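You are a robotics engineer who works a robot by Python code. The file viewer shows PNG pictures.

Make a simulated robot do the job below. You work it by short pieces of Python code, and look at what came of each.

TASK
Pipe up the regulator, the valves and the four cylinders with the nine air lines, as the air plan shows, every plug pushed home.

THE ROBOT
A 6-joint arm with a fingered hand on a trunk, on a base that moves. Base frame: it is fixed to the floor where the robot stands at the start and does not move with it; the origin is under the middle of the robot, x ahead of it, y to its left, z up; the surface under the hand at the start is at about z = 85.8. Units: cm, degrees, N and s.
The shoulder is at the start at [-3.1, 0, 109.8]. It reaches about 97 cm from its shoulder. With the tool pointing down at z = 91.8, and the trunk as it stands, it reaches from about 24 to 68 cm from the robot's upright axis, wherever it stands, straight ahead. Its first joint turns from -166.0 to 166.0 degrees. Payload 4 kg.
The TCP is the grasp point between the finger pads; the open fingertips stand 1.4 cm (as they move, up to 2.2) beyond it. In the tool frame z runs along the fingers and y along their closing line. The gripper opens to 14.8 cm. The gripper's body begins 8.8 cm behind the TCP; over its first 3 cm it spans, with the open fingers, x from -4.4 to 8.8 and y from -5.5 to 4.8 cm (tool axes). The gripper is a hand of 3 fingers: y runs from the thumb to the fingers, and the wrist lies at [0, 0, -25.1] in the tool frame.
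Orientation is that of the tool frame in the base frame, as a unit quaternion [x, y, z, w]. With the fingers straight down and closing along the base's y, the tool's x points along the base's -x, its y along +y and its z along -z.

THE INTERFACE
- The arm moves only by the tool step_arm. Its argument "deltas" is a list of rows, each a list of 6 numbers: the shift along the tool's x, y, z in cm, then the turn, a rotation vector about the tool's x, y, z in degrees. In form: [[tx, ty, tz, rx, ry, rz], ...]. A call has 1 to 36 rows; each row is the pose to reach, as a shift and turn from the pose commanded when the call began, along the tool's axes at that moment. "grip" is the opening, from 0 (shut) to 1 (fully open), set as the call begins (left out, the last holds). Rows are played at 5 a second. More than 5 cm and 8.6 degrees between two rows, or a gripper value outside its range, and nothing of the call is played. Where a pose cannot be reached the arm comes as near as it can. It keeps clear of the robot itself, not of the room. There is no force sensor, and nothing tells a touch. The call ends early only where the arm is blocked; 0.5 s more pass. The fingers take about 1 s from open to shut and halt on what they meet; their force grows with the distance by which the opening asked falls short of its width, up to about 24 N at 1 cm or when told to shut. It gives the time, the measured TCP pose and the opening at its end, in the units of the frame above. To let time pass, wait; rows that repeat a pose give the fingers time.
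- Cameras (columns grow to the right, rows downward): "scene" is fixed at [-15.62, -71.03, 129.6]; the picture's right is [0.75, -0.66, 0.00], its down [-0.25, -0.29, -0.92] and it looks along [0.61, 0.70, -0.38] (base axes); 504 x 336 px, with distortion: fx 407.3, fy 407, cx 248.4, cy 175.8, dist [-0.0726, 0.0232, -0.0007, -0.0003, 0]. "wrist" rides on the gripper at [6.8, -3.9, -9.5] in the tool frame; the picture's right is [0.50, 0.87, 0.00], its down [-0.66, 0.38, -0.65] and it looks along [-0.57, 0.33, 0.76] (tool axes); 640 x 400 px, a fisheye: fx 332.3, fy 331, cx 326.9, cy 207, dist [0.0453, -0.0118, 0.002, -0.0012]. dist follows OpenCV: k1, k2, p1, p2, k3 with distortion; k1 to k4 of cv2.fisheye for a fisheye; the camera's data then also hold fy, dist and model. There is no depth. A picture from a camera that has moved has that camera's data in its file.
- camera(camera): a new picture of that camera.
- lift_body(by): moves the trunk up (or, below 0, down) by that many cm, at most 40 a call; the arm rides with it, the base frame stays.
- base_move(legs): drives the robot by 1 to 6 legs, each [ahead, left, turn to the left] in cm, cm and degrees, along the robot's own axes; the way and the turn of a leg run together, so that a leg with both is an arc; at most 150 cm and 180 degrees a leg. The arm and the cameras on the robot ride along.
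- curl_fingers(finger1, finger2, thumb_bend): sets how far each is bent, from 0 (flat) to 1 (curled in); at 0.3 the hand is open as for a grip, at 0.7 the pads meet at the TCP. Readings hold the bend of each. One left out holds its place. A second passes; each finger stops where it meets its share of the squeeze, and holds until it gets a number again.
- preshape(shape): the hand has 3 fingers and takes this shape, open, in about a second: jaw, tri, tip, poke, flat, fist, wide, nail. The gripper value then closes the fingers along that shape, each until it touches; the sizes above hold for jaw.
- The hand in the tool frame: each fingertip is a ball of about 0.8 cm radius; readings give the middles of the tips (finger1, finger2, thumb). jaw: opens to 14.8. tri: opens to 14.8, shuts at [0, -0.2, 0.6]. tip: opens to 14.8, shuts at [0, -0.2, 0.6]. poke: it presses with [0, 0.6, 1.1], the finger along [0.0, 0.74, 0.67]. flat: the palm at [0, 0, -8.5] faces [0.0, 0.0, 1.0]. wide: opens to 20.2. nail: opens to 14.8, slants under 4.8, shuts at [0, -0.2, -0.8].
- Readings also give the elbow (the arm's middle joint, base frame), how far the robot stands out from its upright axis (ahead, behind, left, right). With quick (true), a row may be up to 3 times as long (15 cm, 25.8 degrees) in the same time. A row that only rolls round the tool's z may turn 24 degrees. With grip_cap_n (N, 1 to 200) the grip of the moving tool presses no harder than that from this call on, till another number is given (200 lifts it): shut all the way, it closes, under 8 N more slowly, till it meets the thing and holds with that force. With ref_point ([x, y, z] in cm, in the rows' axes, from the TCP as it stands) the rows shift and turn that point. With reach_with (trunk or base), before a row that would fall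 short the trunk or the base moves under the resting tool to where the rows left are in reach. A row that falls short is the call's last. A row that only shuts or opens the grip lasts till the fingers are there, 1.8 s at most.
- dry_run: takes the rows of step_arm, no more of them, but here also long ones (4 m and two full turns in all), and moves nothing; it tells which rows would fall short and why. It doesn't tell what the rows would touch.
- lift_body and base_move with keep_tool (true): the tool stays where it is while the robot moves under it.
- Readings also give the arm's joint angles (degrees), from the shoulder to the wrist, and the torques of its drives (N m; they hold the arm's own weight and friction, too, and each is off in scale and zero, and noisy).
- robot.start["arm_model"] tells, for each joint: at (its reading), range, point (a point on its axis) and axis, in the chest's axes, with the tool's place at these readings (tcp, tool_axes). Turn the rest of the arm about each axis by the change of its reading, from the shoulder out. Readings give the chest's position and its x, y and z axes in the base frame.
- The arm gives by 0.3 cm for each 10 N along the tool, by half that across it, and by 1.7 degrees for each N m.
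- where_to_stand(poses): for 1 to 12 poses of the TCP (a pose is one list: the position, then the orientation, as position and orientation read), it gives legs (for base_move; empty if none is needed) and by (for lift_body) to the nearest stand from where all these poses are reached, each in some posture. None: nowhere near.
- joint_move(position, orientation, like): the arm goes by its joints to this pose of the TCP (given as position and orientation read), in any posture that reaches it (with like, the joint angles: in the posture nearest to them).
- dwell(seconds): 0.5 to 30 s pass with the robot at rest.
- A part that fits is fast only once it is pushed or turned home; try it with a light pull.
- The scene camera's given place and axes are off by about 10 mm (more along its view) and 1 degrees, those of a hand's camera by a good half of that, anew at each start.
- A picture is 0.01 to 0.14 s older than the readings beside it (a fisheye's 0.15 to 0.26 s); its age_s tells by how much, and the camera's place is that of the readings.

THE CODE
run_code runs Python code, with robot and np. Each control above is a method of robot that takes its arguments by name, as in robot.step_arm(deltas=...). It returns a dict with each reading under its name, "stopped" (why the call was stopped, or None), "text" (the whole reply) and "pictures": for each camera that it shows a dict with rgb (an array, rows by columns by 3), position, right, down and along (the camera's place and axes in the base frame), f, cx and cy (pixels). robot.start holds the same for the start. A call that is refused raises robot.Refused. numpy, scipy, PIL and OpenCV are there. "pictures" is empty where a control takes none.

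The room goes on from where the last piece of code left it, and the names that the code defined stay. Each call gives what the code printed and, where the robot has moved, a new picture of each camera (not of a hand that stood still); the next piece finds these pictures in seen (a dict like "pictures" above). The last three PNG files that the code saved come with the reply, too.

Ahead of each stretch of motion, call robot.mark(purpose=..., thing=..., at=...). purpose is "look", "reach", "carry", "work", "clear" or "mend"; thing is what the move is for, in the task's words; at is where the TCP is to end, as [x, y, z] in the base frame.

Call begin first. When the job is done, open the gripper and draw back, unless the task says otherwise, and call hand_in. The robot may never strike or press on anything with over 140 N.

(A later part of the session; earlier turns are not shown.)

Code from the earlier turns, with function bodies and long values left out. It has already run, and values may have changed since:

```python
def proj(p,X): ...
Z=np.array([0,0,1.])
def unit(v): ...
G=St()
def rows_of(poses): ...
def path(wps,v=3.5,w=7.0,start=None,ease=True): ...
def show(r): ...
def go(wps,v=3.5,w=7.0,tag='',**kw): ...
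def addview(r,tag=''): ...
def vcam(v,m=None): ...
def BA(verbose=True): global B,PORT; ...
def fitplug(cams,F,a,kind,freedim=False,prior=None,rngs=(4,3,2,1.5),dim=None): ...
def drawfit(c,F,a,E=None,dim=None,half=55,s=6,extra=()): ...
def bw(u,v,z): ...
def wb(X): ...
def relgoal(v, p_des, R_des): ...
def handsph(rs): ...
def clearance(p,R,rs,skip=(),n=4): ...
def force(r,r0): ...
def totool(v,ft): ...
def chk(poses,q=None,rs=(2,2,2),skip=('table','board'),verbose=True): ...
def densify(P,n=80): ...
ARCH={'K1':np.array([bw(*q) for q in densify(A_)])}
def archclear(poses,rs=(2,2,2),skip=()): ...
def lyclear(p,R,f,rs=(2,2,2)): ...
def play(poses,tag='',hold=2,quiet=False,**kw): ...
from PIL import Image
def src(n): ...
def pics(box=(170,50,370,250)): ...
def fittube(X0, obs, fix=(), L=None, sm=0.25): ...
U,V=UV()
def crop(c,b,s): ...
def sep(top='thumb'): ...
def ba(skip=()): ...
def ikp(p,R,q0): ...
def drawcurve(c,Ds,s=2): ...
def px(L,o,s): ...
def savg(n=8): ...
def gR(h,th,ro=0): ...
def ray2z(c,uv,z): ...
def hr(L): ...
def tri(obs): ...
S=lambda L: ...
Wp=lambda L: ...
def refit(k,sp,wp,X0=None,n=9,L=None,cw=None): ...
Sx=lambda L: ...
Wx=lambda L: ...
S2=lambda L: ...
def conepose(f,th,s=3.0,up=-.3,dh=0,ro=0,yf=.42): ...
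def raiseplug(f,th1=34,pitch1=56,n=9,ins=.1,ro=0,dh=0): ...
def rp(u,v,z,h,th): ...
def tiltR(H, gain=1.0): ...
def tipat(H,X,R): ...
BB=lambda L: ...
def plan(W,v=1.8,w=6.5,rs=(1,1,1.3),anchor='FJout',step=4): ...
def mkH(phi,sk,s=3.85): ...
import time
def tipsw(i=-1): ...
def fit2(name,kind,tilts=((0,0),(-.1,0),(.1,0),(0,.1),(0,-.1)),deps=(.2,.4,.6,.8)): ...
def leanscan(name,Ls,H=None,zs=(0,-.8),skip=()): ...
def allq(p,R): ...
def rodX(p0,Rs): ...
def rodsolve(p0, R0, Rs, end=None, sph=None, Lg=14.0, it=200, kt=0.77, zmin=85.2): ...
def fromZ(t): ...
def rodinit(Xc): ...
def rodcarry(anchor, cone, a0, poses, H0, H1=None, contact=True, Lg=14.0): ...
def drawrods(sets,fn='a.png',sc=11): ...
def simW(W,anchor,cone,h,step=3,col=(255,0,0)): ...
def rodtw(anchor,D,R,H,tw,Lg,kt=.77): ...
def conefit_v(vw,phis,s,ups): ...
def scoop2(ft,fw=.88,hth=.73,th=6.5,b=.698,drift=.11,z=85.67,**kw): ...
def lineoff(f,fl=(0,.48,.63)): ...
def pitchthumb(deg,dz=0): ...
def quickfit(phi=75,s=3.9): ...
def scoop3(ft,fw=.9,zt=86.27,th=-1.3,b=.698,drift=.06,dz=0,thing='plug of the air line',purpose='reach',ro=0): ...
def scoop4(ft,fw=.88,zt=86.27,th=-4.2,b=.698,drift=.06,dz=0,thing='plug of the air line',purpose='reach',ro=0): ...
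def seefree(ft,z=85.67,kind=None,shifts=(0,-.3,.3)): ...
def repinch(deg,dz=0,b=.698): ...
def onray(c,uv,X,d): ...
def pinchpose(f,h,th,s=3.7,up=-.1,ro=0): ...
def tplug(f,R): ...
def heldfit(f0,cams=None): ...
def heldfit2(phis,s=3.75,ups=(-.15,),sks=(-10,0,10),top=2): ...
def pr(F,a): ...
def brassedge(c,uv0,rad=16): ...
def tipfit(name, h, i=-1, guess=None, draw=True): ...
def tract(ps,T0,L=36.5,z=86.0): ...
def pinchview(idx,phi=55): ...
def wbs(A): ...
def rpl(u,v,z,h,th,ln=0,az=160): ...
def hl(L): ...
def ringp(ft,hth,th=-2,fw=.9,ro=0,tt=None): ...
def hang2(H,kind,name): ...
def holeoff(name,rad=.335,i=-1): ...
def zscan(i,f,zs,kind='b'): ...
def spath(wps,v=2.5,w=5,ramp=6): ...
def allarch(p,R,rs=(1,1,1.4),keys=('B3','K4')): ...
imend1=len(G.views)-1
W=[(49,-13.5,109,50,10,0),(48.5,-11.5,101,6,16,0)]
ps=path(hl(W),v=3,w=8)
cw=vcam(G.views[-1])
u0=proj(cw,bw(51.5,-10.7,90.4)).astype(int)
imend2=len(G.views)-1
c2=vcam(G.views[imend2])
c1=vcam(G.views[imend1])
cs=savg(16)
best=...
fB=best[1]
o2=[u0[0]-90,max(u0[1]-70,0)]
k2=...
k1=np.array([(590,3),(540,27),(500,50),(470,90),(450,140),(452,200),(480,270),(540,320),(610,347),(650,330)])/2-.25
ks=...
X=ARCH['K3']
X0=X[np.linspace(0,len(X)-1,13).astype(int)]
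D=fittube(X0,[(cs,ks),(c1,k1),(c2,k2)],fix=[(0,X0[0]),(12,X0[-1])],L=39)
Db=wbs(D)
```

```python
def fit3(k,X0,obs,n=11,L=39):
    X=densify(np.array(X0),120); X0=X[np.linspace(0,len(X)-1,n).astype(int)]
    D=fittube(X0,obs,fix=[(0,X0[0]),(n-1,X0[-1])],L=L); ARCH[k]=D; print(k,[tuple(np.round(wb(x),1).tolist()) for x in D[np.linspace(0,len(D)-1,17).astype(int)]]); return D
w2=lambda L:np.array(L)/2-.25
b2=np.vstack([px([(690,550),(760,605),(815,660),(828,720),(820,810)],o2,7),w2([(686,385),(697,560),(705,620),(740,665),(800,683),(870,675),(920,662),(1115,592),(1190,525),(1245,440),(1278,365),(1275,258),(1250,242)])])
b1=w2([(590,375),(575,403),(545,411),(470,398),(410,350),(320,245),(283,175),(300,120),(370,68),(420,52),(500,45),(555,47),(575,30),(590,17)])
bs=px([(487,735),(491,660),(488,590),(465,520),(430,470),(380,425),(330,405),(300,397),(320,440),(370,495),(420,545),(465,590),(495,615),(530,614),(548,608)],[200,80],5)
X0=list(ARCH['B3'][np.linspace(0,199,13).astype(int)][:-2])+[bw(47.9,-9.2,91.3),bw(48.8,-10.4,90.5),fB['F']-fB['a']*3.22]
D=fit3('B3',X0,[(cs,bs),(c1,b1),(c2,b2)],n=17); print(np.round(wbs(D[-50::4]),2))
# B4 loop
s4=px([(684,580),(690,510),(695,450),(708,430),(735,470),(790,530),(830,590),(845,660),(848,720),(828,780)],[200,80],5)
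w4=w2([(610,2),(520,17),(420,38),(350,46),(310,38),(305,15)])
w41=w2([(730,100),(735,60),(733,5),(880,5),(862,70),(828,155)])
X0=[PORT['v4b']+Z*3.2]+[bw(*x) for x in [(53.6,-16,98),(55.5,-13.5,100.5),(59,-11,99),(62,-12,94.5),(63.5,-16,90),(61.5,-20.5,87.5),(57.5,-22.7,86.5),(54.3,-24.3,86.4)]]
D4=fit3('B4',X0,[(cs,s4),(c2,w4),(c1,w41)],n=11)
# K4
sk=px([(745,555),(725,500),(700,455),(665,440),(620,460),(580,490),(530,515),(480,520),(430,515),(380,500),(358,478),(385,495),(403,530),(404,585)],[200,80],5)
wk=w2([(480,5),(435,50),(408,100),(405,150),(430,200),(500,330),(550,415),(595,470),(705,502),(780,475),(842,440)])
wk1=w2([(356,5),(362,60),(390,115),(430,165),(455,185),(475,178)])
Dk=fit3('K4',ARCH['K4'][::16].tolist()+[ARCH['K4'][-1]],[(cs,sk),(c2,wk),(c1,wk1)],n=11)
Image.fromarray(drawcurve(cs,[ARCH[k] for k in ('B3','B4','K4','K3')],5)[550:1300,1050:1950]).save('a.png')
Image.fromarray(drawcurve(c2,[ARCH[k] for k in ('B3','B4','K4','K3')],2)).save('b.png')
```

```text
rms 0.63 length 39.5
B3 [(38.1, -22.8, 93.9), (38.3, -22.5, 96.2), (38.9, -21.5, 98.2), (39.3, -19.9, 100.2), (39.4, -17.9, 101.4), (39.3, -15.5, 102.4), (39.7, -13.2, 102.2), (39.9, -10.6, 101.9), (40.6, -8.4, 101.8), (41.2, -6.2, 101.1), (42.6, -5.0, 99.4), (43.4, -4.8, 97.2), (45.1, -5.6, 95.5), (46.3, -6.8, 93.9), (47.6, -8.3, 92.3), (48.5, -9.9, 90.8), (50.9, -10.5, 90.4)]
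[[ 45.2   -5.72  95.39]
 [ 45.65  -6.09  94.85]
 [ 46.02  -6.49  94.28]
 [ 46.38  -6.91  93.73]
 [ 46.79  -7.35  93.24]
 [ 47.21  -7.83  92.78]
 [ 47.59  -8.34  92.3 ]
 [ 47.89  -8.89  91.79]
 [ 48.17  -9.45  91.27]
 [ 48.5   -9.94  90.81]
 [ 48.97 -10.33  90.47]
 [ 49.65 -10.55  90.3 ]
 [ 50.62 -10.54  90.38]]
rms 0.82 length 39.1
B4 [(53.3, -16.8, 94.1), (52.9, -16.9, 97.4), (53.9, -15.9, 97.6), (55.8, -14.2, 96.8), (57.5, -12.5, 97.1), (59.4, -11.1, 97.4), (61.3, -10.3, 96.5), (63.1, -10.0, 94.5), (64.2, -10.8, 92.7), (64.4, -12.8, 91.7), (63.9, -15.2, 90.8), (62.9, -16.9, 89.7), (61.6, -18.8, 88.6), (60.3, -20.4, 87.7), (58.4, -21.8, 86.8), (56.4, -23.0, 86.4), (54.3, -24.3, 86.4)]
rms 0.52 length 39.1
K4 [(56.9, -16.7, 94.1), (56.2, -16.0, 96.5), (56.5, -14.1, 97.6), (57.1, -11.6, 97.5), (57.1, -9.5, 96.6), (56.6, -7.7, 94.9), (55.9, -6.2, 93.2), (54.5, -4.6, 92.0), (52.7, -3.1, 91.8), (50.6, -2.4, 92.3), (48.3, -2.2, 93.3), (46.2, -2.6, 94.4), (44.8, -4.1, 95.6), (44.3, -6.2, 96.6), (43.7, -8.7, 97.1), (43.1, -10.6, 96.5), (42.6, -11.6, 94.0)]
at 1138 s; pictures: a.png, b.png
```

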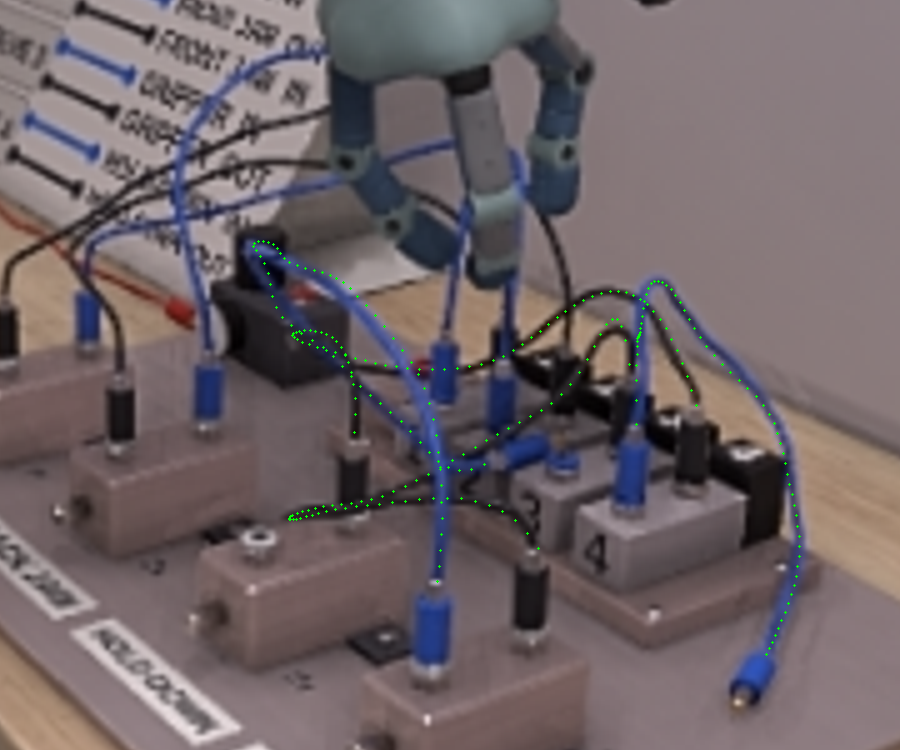

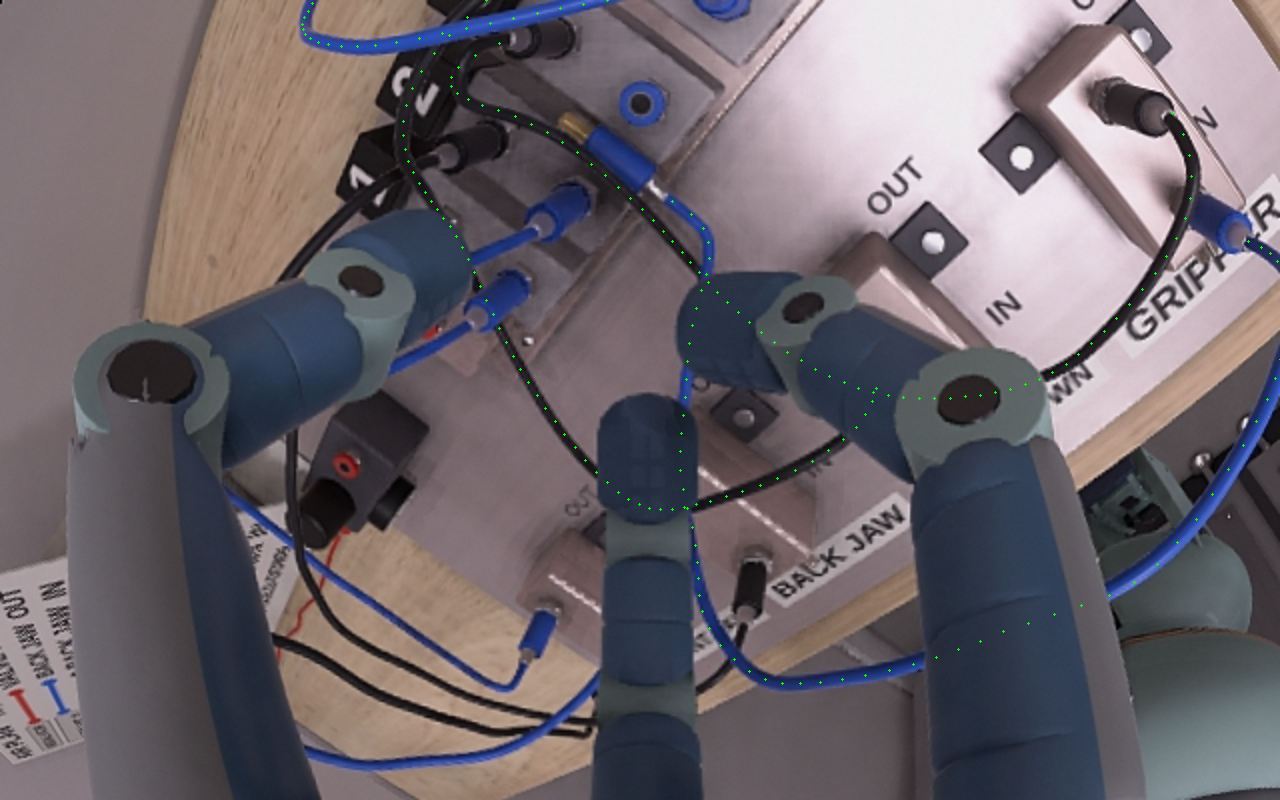

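```python
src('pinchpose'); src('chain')
def fullclr(p,R,rs,keys,pl=None,skipB3=None):
    S,N=handsph(rs); X=p+R.apply(S[:,:3]); o={}
    for k in keys:
        A=ARCH[k]
        if k=='B3' and skipB3 is not None: A=A[np.linalg.norm(A-skipB3,axis=1)>1.3]
        d=np.linalg.norm(X[:,None]-A[None],axis=2).min(1)-S[:,3]-.2
        for n_,dd in zip(N,d):
            if dd<.35: o[k+':'+n_]=min(o.get(k+':'+n_,9),round(float(dd),1))
    c=clearance(p,R,rs,n=1)[0]
    return o,c,(lyclear(p,R,pl,rs) if pl else None)
PP=fB['F']-fB['a']*3.85
for h in (-18,-10,0):
  for th in (15,22,30):
    for rt in (2.6,3.3):
        R=gR(h,th); p=PP-Z*.2-R.apply([0,.48,.63])
        print(h,th,rt,fullclr(p,R,(1.35,1.35,rt),('B3','K3','K4','B4','B2'),fB,PP),np.round(ikp(p,R,np.array(G.r['joint angles']))[[5,6]]))
```

```text
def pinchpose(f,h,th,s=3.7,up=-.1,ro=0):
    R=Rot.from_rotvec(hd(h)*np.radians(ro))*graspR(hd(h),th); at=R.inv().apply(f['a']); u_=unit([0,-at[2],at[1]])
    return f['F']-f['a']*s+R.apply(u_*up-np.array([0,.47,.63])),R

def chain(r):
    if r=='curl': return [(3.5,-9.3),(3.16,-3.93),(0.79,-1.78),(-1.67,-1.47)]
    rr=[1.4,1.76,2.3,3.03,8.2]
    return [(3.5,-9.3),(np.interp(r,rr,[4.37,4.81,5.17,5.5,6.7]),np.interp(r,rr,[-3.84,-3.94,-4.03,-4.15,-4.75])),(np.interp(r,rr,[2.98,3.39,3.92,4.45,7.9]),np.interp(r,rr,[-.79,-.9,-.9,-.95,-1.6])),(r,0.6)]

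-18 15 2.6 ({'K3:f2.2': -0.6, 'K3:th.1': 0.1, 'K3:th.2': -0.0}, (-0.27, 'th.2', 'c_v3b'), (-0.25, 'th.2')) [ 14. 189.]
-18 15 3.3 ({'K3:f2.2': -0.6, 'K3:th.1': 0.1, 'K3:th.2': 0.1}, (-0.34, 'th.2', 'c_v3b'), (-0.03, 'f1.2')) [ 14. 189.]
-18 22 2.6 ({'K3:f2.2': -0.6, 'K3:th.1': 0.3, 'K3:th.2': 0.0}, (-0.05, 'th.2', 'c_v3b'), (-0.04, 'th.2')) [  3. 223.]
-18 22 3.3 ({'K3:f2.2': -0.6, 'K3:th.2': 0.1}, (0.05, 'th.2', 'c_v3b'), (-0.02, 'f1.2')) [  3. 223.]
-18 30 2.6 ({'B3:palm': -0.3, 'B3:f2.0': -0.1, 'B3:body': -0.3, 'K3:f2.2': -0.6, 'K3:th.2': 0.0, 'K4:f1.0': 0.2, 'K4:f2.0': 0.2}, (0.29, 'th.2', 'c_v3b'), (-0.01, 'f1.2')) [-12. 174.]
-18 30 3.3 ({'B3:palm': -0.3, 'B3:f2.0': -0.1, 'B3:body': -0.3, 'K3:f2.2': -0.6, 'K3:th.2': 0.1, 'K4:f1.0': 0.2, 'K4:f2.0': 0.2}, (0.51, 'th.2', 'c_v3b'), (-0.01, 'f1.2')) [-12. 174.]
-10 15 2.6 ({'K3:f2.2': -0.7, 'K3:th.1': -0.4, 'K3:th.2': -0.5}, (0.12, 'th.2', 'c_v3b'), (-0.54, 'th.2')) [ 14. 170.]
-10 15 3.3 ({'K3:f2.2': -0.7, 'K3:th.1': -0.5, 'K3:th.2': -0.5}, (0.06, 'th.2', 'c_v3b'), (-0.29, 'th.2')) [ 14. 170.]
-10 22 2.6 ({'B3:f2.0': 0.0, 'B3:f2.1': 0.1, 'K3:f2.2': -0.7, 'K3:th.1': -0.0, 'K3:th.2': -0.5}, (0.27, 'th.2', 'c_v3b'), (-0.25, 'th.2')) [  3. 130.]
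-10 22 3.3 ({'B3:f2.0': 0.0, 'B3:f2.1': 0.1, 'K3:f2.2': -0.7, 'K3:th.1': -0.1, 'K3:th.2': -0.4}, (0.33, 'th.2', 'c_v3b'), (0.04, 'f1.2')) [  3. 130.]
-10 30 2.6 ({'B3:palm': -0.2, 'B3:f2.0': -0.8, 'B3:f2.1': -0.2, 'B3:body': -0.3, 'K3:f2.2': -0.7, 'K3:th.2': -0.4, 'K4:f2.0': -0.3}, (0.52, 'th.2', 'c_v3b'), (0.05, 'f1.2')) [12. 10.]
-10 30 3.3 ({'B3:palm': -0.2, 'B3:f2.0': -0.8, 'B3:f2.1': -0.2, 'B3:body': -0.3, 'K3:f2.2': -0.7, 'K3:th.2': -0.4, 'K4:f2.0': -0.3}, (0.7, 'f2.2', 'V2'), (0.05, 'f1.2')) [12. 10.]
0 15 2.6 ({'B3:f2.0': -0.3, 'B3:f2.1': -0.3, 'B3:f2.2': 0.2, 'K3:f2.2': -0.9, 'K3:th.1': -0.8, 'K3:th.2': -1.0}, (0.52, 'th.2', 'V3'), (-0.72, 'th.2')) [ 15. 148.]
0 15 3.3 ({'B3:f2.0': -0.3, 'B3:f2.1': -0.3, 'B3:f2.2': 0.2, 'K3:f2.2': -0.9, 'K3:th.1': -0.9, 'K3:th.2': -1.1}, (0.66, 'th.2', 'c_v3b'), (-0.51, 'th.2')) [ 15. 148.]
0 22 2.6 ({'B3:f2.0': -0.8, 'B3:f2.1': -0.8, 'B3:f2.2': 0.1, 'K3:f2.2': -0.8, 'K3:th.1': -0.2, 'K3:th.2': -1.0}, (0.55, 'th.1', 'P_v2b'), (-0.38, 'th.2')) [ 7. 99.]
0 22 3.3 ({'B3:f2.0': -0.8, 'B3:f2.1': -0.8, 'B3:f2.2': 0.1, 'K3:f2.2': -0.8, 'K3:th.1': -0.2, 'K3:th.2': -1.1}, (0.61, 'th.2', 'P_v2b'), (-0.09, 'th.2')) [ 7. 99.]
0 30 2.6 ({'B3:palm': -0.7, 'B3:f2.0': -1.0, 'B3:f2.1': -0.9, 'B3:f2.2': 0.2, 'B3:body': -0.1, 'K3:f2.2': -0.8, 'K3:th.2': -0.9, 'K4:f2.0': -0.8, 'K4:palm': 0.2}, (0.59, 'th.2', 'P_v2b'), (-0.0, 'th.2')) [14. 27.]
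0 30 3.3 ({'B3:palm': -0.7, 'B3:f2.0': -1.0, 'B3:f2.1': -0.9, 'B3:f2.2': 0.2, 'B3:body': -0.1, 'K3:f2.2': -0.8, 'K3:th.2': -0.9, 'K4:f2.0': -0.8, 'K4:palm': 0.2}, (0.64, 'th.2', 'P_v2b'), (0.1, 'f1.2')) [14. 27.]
at 1138 s; pictures: none, as the robot has not moved
```

```python
q0=np.array(G.r['joint angles'])
for h in (-15,-8,0):
  for th in (20,27):
    for ro in (15,25):
      for rt in (3.3,):
        R=gR(h,th,ro); p=PP-Z*.2-R.apply([0,.48,.63]); at=R.inv().apply(fB['a'])
        q=ikp(p,R,np.r_[q0[:4],70,20,90]); print(h,th,ro,'wrist az %.0f'%np.degrees(np.arctan2(-R.apply(Z)@V,-R.apply(Z)@U)),'skew %.0f phi %.0f'%(np.degrees(np.arcsin(at[0])),np.degrees(np.arctan2(-at[1],at[2]))),fullclr(p,R,(1.35,1.35,rt),('B3','K3','K4','B4','B2'),fB,PP),np.round(q[[4,5,6]]))
```

```text
-15 20 15 wrist az -160 skew -15 phi 63 ({'B3:f2.1': 0.2, 'K3:f2.2': -0.8}, (-0.17, 'th.2', 'c_v3b'), (0.05, 'f2.2')) [ 76.  18. 106.]
-15 20 25 wrist az -146 skew -13 phi 61 ({'B3:f2.1': 0.2, 'B3:f2.2': 0.3, 'K3:f2.2': -0.8}, (-0.28, 'th.2', 'c_v3b'), (0.02, 'f2.2')) [ 81.  29. 100.]
-15 27 15 wrist az -168 skew -15 phi 56 ({'B3:palm': 0.1, 'B3:f2.0': -0.1, 'B3:f2.1': -0.1, 'B3:body': -0.1, 'K3:f2.2': -0.8, 'K3:th.2': 0.3}, (0.21, 'th.2', 'c_v3b'), (0.05, 'f2.2')) [114.  19.  69.]
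-15 27 25 wrist az -155 skew -13 phi 54 ({'B3:f2.0': 0.1, 'B3:f2.1': -0.1, 'B3:f2.2': 0.3, 'B3:body': -0.9, 'K3:f2.2': -0.8}, (0.1, 'th.2', 'c_v3b'), (0.02, 'f2.2')) [105.  30.  77.]
-8 20 15 wrist az -153 skew -8 phi 65 ({'B3:f2.0': 0.1, 'B3:f2.1': -0.1, 'B3:f2.2': 0.2, 'K3:f2.2': -0.9, 'K3:th.1': 0.3, 'K3:th.2': -0.1}, (0.05, 'th.2', 'c_v3b'), (0.04, 'th.2')) [ 70.  21. 105.]
-8 20 25 wrist az -139 skew -7 phi 64 ({'B3:f2.1': -0.1, 'B3:f2.2': 0.0, 'K3:f2.2': -0.8, 'K3:th.2': 0.2}, (-0.15, 'th.2', 'c_v3b'), (0.02, 'f2.2')) [ 73.  33. 102.]
-8 27 15 wrist az -161 skew -8 phi 58 ({'B3:f2.0': -0.4, 'B3:f2.1': -0.5, 'B3:f2.2': 0.1, 'B3:body': 0.1, 'K3:f2.2': -0.9, 'K3:th.2': -0.1, 'K4:f2.0': 0.3}, (0.34, 'th.2', 'c_v3b'), (0.06, 'f2.2')) [102.  21.  74.]
-8 27 25 wrist az -148 skew -7 phi 57 ({'B3:f2.0': 0.2, 'B3:f2.1': -0.3, 'B3:f2.2': -0.1, 'B3:body': -0.2, 'K3:f2.2': -0.8, 'K3:th.2': 0.2}, (0.14, 'th.2', 'c_v3b'), (0.03, 'f2.2')) [94. 32. 81.]
0 20 15 wrist az -145 skew -0 phi 67 ({'B3:f2.0': 0.1, 'B3:f2.1': -0.5, 'B3:f2.2': -0.2, 'K3:f2.2': -0.9, 'K3:th.1': -0.2, 'K3:th.2': -0.6}, (0.44, 'th.2', 'c_v3b'), (-0.19, 'th.2')) [ 63.  26. 104.]
0 20 25 wrist az -131 skew 0 phi 67 ({'B3:f2.1': -0.3, 'B3:f2.2': -0.3, 'K3:f2.2': -0.8, 'K3:th.1': 0.1, 'K3:th.2': -0.3}, (0.22, 'th.2', 'c_v3b'), (-0.17, 'th.2')) [ 65.  37. 102.]
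0 27 15 wrist az -153 skew -0 phi 60 ({'B3:f2.0': -0.4, 'B3:f2.1': -0.8, 'B3:f2.2': -0.3, 'K3:f2.2': -0.9, 'K3:th.2': -0.5, 'K4:f2.0': 0.2}, (0.61, 'th.2', 'c_v3b'), (0.05, 'f2.2')) [89. 25. 77.]
0 27 25 wrist az -140 skew 0 phi 60 ({'B3:f2.1': -0.6, 'B3:f2.2': -0.4, 'K3:f2.2': -0.8, 'K3:th.2': -0.2}, (0.35, 'th.2', 'c_v3b'), (0.01, 'f2.2')) [82. 35. 84.]
at 1138 s; pictures: none, as the robot has not moved
```

```python
hB,thB,roB=-12,25,15
def gpin(f,back,up=-.22,s=3.8):
    p,R=pinchpose(f,hB,thB,s,up,roB); return p-R.apply(Z)*back,R
g=gpin(fB,2.5); ps=path([gpin(fB,6.5),g],v=1.6,w=5); Q=chk(ps,rs=(1.35,1.35,3.2)); print(np.round(Q[:,4:7]).tolist())
for b in (6.5,4,2.5,1.5,.7,0): print(b,fullclr(*gpin(fB,b),(1.35,1.35,3.2),('B3','K3','K4','B4','B2'),fB,PP))
print(robot.dry_run(deltas=rows_of(ps))['text'][:100])
```

```text
rows 9 end q [ 30.  30.   0. 123.  93.  19.  86.] min margin [132.  88.  99.  21.  71.  89.  31.] min q6 19 max step 15 err 0.01 clear ((2.01, 'f1.0', 'P_HDout'), 8)
[[22.0, 26.0, 141.0], [31.0, 23.0, 135.0], [42.0, 21.0, 127.0], [55.0, 20.0, 117.0], [70.0, 20.0, 105.0], [83.0, 20.0, 95.0], [88.0, 20.0, 90.0], [91.0, 19.0, 87.0], [93.0, 19.0, 86.0]]
6.5 ({'B3:f1.0': 0.3, 'B3:palm': 0.2}, (2.48, 'f1.1', 'P_HDout'), (4.2, 'f1.2'))
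4 ({'B3:palm': -0.1}, (2.11, 'f1.1', 'P_HDout'), (2.11, 'f1.2'))
2.5 ({'B3:palm': -0.1, 'B3:f2.1': 0.2, 'B3:f2.2': 0.2}, (2.01, 'f1.0', 'P_HDout'), (0.93, 'f1.2'))
1.5 ({'B3:palm': -0.1, 'B3:f2.1': -0.1, 'B3:f2.2': -0.1}, (1.35, 'th.2', 'c_v3b'), (0.27, 'f1.2'))
0.7 ({'B3:palm': 0.3, 'B3:f2.0': 0.0, 'B3:f2.1': -0.1, 'B3:f2.2': 0.1, 'K3:f2.2': -0.4, 'K3:th.2': 0.3}, (0.68, 'th.2', 'c_v3b'), (-0.03, 'f1.2'))
0 ({'B3:f2.0': -0.1, 'B3:f2.1': -0.1, 'K3:f2.2': -0.8, 'K3:th.2': 0.1}, (0.13, 'th.2', 'c_v3b'), (0.04, 'f1.2'))
every row is in reach
fingertips at the last pose, as now bent (base frame): [[45.9, -19.7, 92.1], [
at 1138 s; pictures: scene, wrist
```

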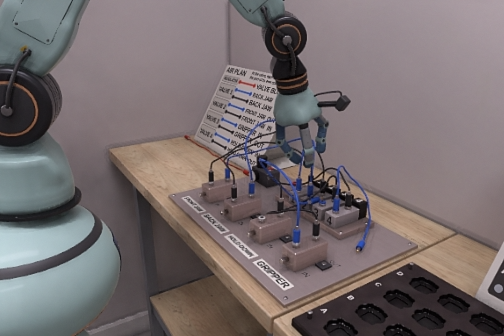

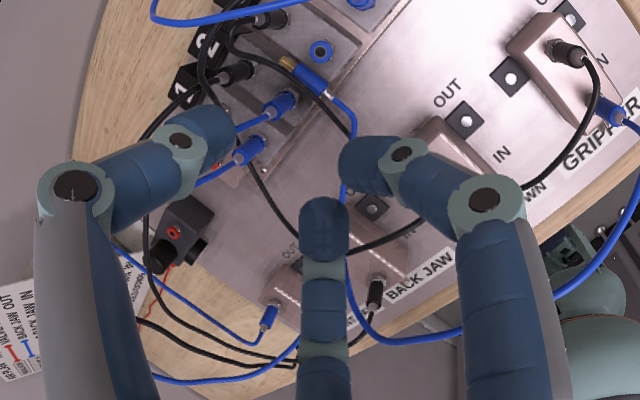

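```python
dA=unit(bw(-.12,-.08,1))
def gpin(f,back,up=-.22,s=3.8):
    p,R=pinchpose(f,hB,thB,s,up,roB); return p+dA*back,R
for b in (7,4,2.3,1.5,.7,0): print(b,fullclr(*gpin(fB,b),(1.35,1.35,3.2),('B3','K3','K4','B4','B2'),fB,PP))
ps=path([gpin(fB,6.5),gpin(fB,2.3)],v=1.5,w=4)
robot.mark(purpose='mend',thing='loose plug of the third blue air line',at=ps[-1][0].tolist())
r=robot.curl_fingers(finger1=.663,finger2=.663,thumb_bend=.572)
r=play(ps,'mend3'); ba()
pics((230,100,380,250))
```

```text
7 ({}, (4.13, 'f2.2', 'P_v2b'), (5.38, 'f1.2'))
4 ({}, (2.44, 'f2.2', 'P_v2b'), (2.48, 'f1.2'))
2.3 ({}, (1.98, 'f2.2', 'P_v2b'), (0.93, 'f1.2'))
1.5 ({'K3:f2.2': 0.3}, (1.54, 'th.2', 'c_v3b'), (0.31, 'f1.2'))
0.7 ({'B3:f2.0': 0.3, 'B3:f2.1': 0.2, 'B3:f2.2': 0.3, 'K3:f2.2': -0.4, 'K3:th.2': 0.2}, (0.77, 'th.2', 'c_v3b'), (-0.06, 'f1.2'))
0 ({'B3:f2.0': -0.1, 'B3:f2.1': -0.1, 'K3:f2.2': -0.8, 'K3:th.2': 0.1}, (0.13, 'th.2', 'c_v3b'), (0.04, 'f1.2'))
t 1141.2 pos [47.6, -18.83, 93.22] err [ 0.04  0.18 -0.05] rot err [ 0.13  0.05 -0.22] gap 2.68 stopped None
  tips [[1.28, 0.67, 0.55], [-1.31, 0.81, 0.6], [-0.08, -3.18, 0.52]] bend [0.66, 0.66, 0.57] 
  q [29.3, 30.7, 0.0, 122.0, 91.7, 18.7, 88.6] tau [0.98, -18.15, -0.08, -4.1, 0.13, 0.23, -0.04]
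at 1141 s; pictures: scene, wrist, w.png, s.png
```

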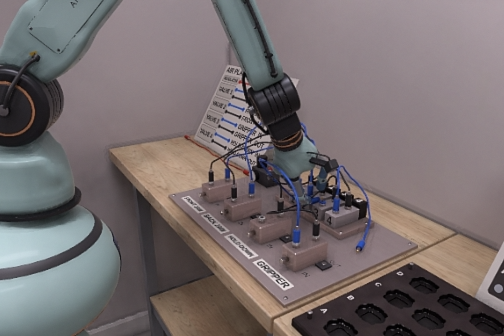

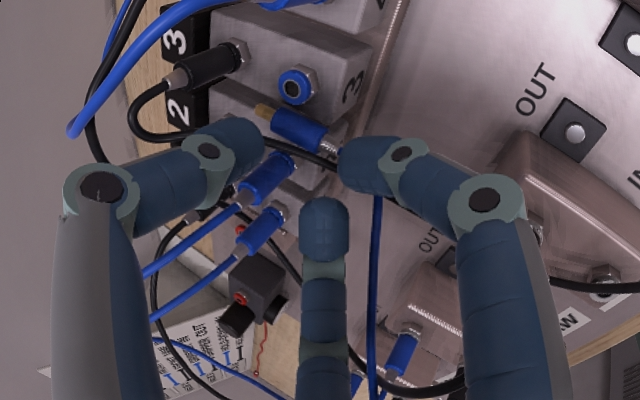

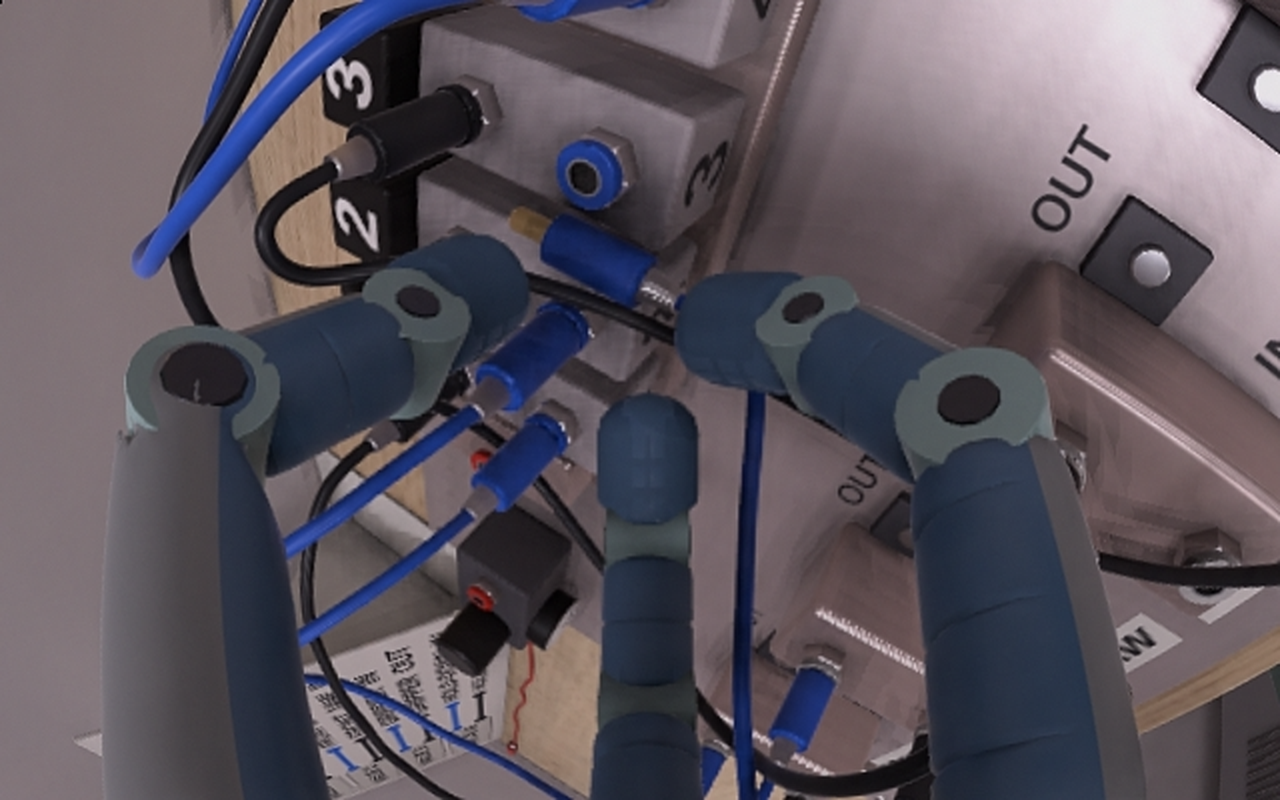

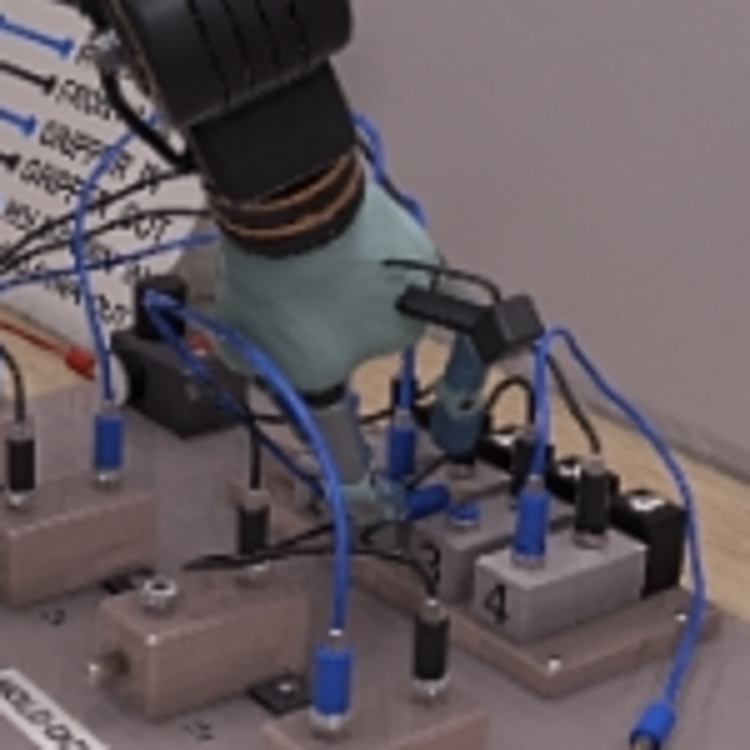

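```python
c3=vcam(G.views[-1]); c2=vcam(G.views[imend2])
fB2=fitplug([c3,c2],fB['F'],fB['a'],'b',rngs=(4,3,2,1.5)); print(wb(fB2['F']),wb(fB2['a']),fB2['n'],fB2['rms'])
Image.fromarray(np.hstack([drawfit(c3,fB2['F'],fB2['a'],fB2['E'][0],None,50,8,extra=[fB2['F']-fB2['a']*s for s in (3.22,3.8)]),drawfit(c2,fB2['F'],fB2['a'],fB2['E'][1],None,50,8,extra=[fB2['F']-fB2['a']*s for s in (3.22,3.8,4.4)])])).save('a.png')
lineoff(totool(G.views[-1],fB2)); print(holeoff('v3b'))
```

```text
[ 54.04 -10.42  90.3 ] [ 1.    0.02 -0.03] [57, 44] 0.363340469377792
closed f-line: s 4.17 up 1.88 side -0.67
hole off [0.01 0.   0.  ] 36 rms 0.38
[0.01 0.   0.  ]
at 1141 s; pictures: a.png
```

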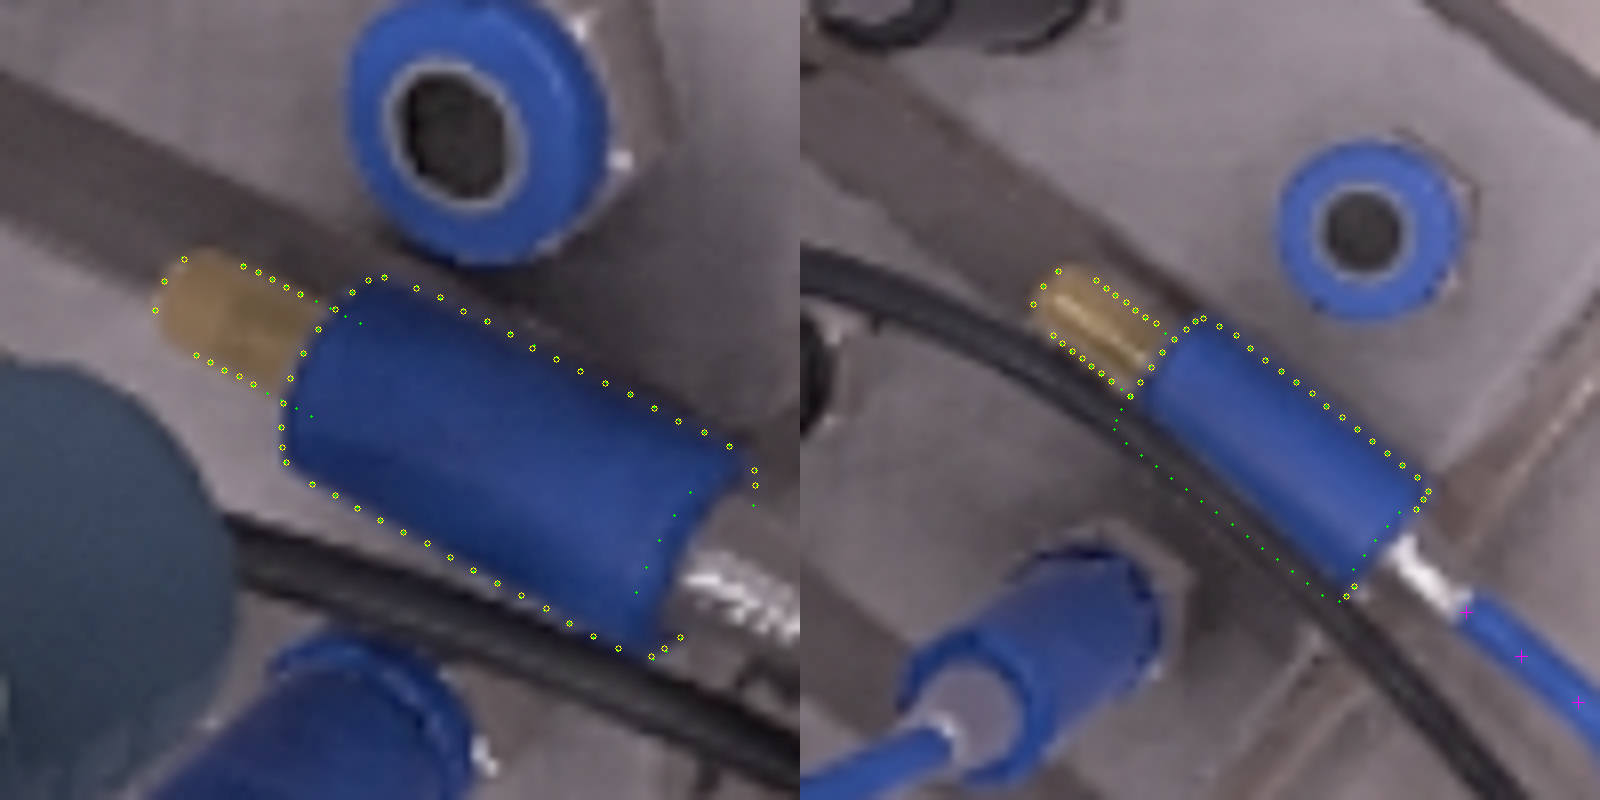

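```python
fB=dict(F=fB2['F']+bw(0,-.03,-.04),a=fB2['a'])
vw=G.views[-1]; gs=[relgoal(vw,*gpin(fB,b,up=-.22,s=3.88)) for b in (1.0,0)]
rfree=G.r
robot.mark(purpose='mend',thing='loose plug of the third blue air line',at=gs[-1][0].tolist())
r=go(gs,v=.6,w=4,tag='mend4'); ba(); print(force(G.r,rfree))
c4=vcam(G.views[-1]); f4=fitplug([c4],fB2['F'],fB2['a'],'b',prior=lambda F,a:np.r_[(F-fB2['F'])/.25,(a-fB2['a'])/.15],rngs=(5,3,2,1.5)); print(wb(f4['F']),wb(f4['a']),f4['n'],f4['rms'])
lineoff(totool(G.views[-1],f4))
Image.fromarray(drawfit(c4,f4['F'],f4['a'],f4['E'][0],None,75,6,extra=[f4['F']-f4['a']*s for s in (3.22,3.8)])).save('b.png')
pinchview([472,-1],phi=60); pics((230,100,380,250)); Image.open('b.png').save('s.png')
```

```text
t 1142.7 pos [47.7, -19.09, 91.07] err [-0.06  0.05  0.09] rot err [ 0.23 -0.07 -0.33] gap 2.68 stopped None
  tips [[1.28, 0.67, 0.55], [-1.31, 0.81, 0.6], [-0.08, -3.18, 0.52]] bend [0.66, 0.66, 0.57] 
  q [29.3, 33.9, 0.0, 121.3, 99.2, 19.0, 80.6] tau [0.79, -18.41, -0.09, -3.49, 0.15, 0.2, -0.03]
[ 1.24 -0.13 -0.8 ]
[ 54.1  -10.41  90.32] [ 1.    0.05 -0.05] [25] 0.36515667730533286
closed f-line: s 4.02 up -0.17 side -0.00
at 1143 s; pictures: scene, wrist, a.png, w.png, s.png
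```

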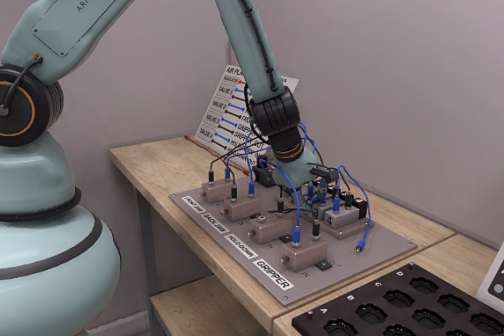

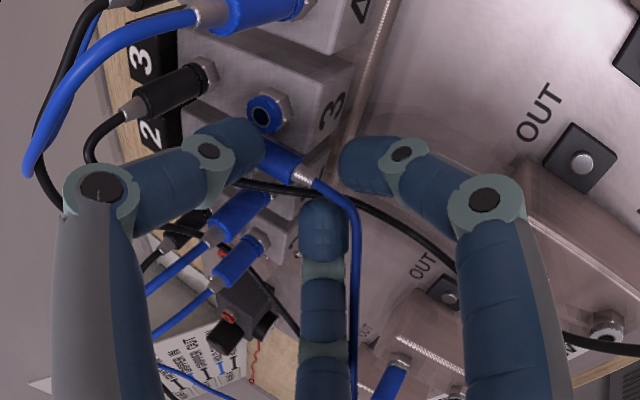

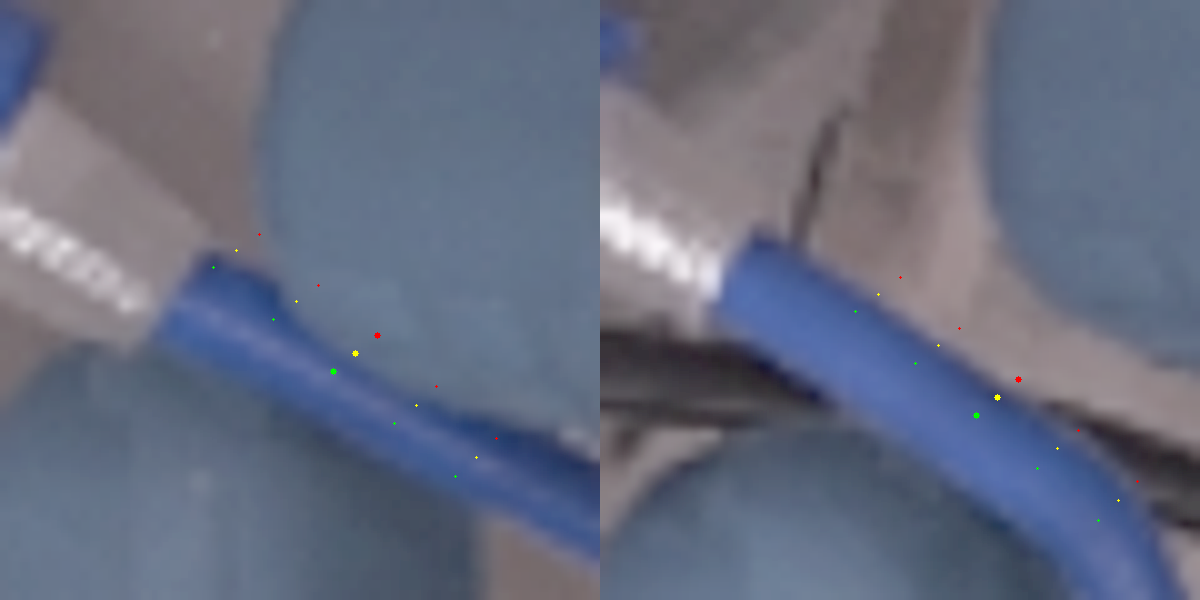

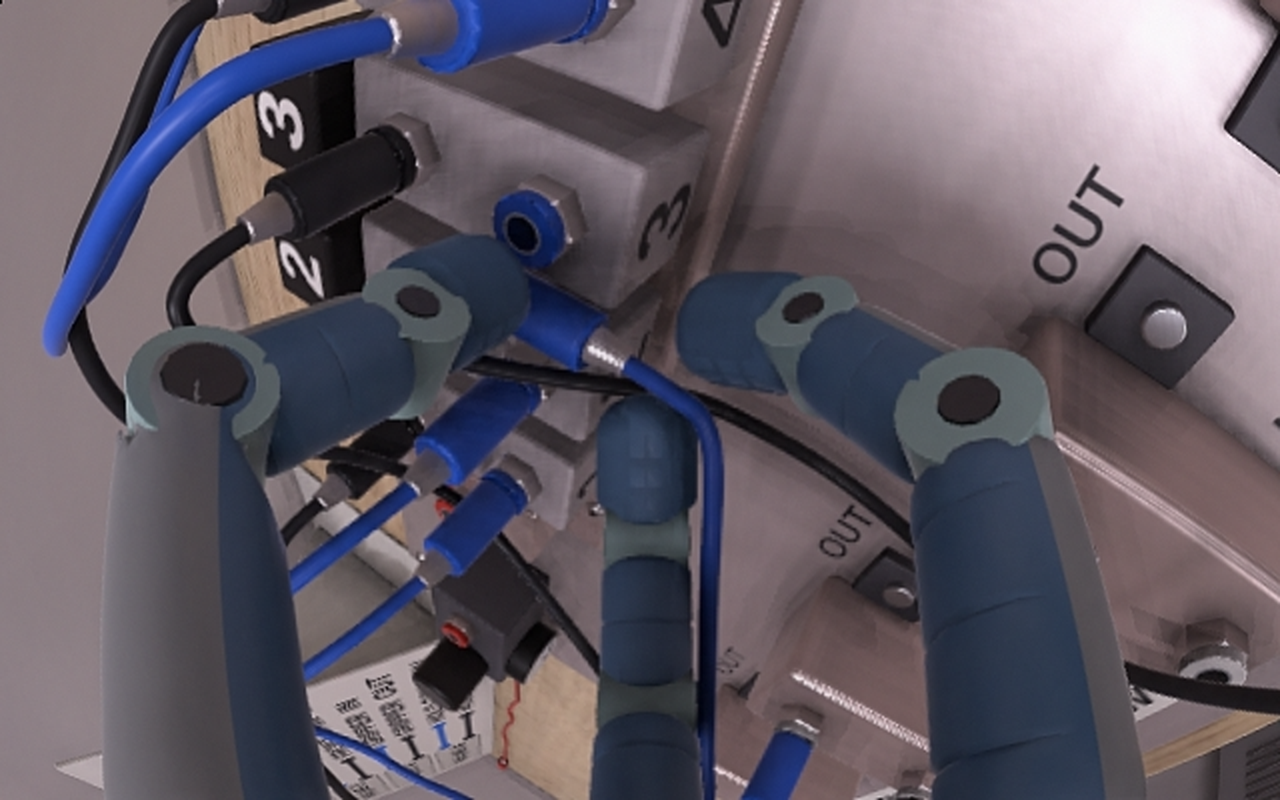

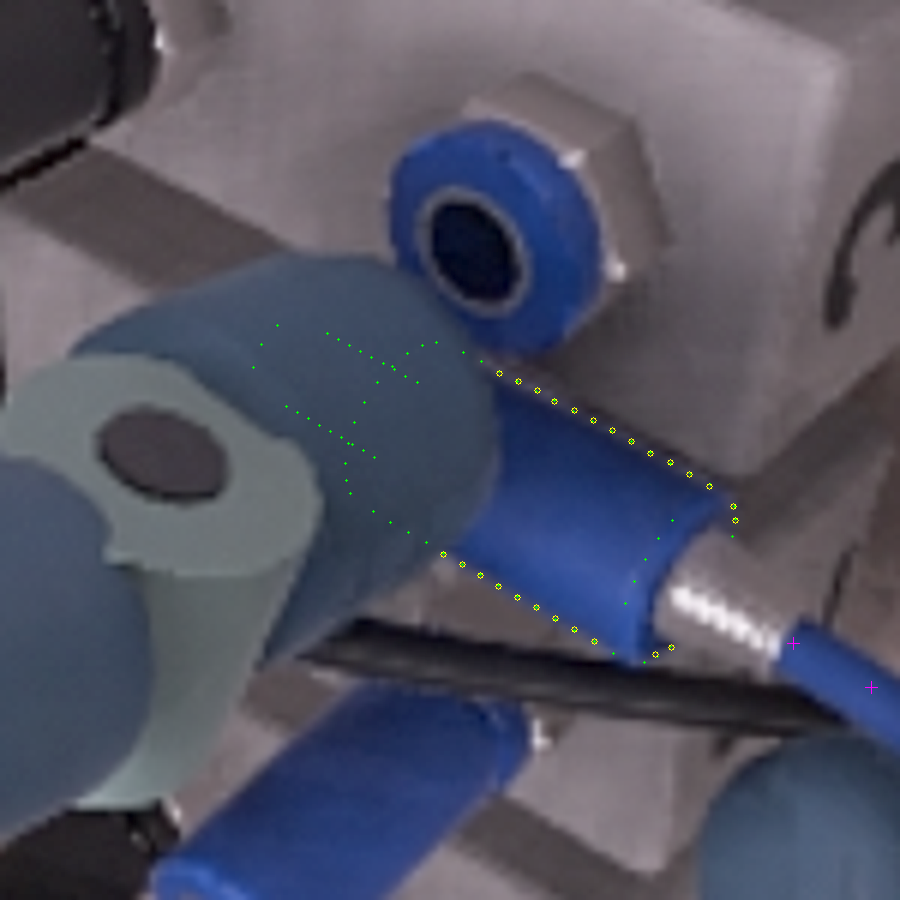

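```python
r=robot.curl_fingers(finger1=.701,finger2=.701); G.r=r; time.sleep(.4); addview(r,'scoop'); show(r); print(sep())
pinchview([472,-2,-1],phi=60); pics((230,100,380,250))
```

```text
t 1143.6 pos [47.7, -19.08, 91.08] err [-0.06  0.06  0.1 ] rot err [ 0.23 -0.07 -0.33] gap 2.23 stopped None
  tips [[0.84, 0.36, 0.58], [-1.04, 0.35, 0.69], [-0.08, -3.18, 0.52]] bend [0.69, 0.68, 0.57] 
  q [29.3, 33.9, 0.0, 121.3, 99.2, 19.0, 80.6] tau [0.88, -17.97, 0.1, -3.79, 0.12, 0.12, 0.02]
1.88
at 1144 s; pictures: scene, wrist, a.png, w.png, s.png
```

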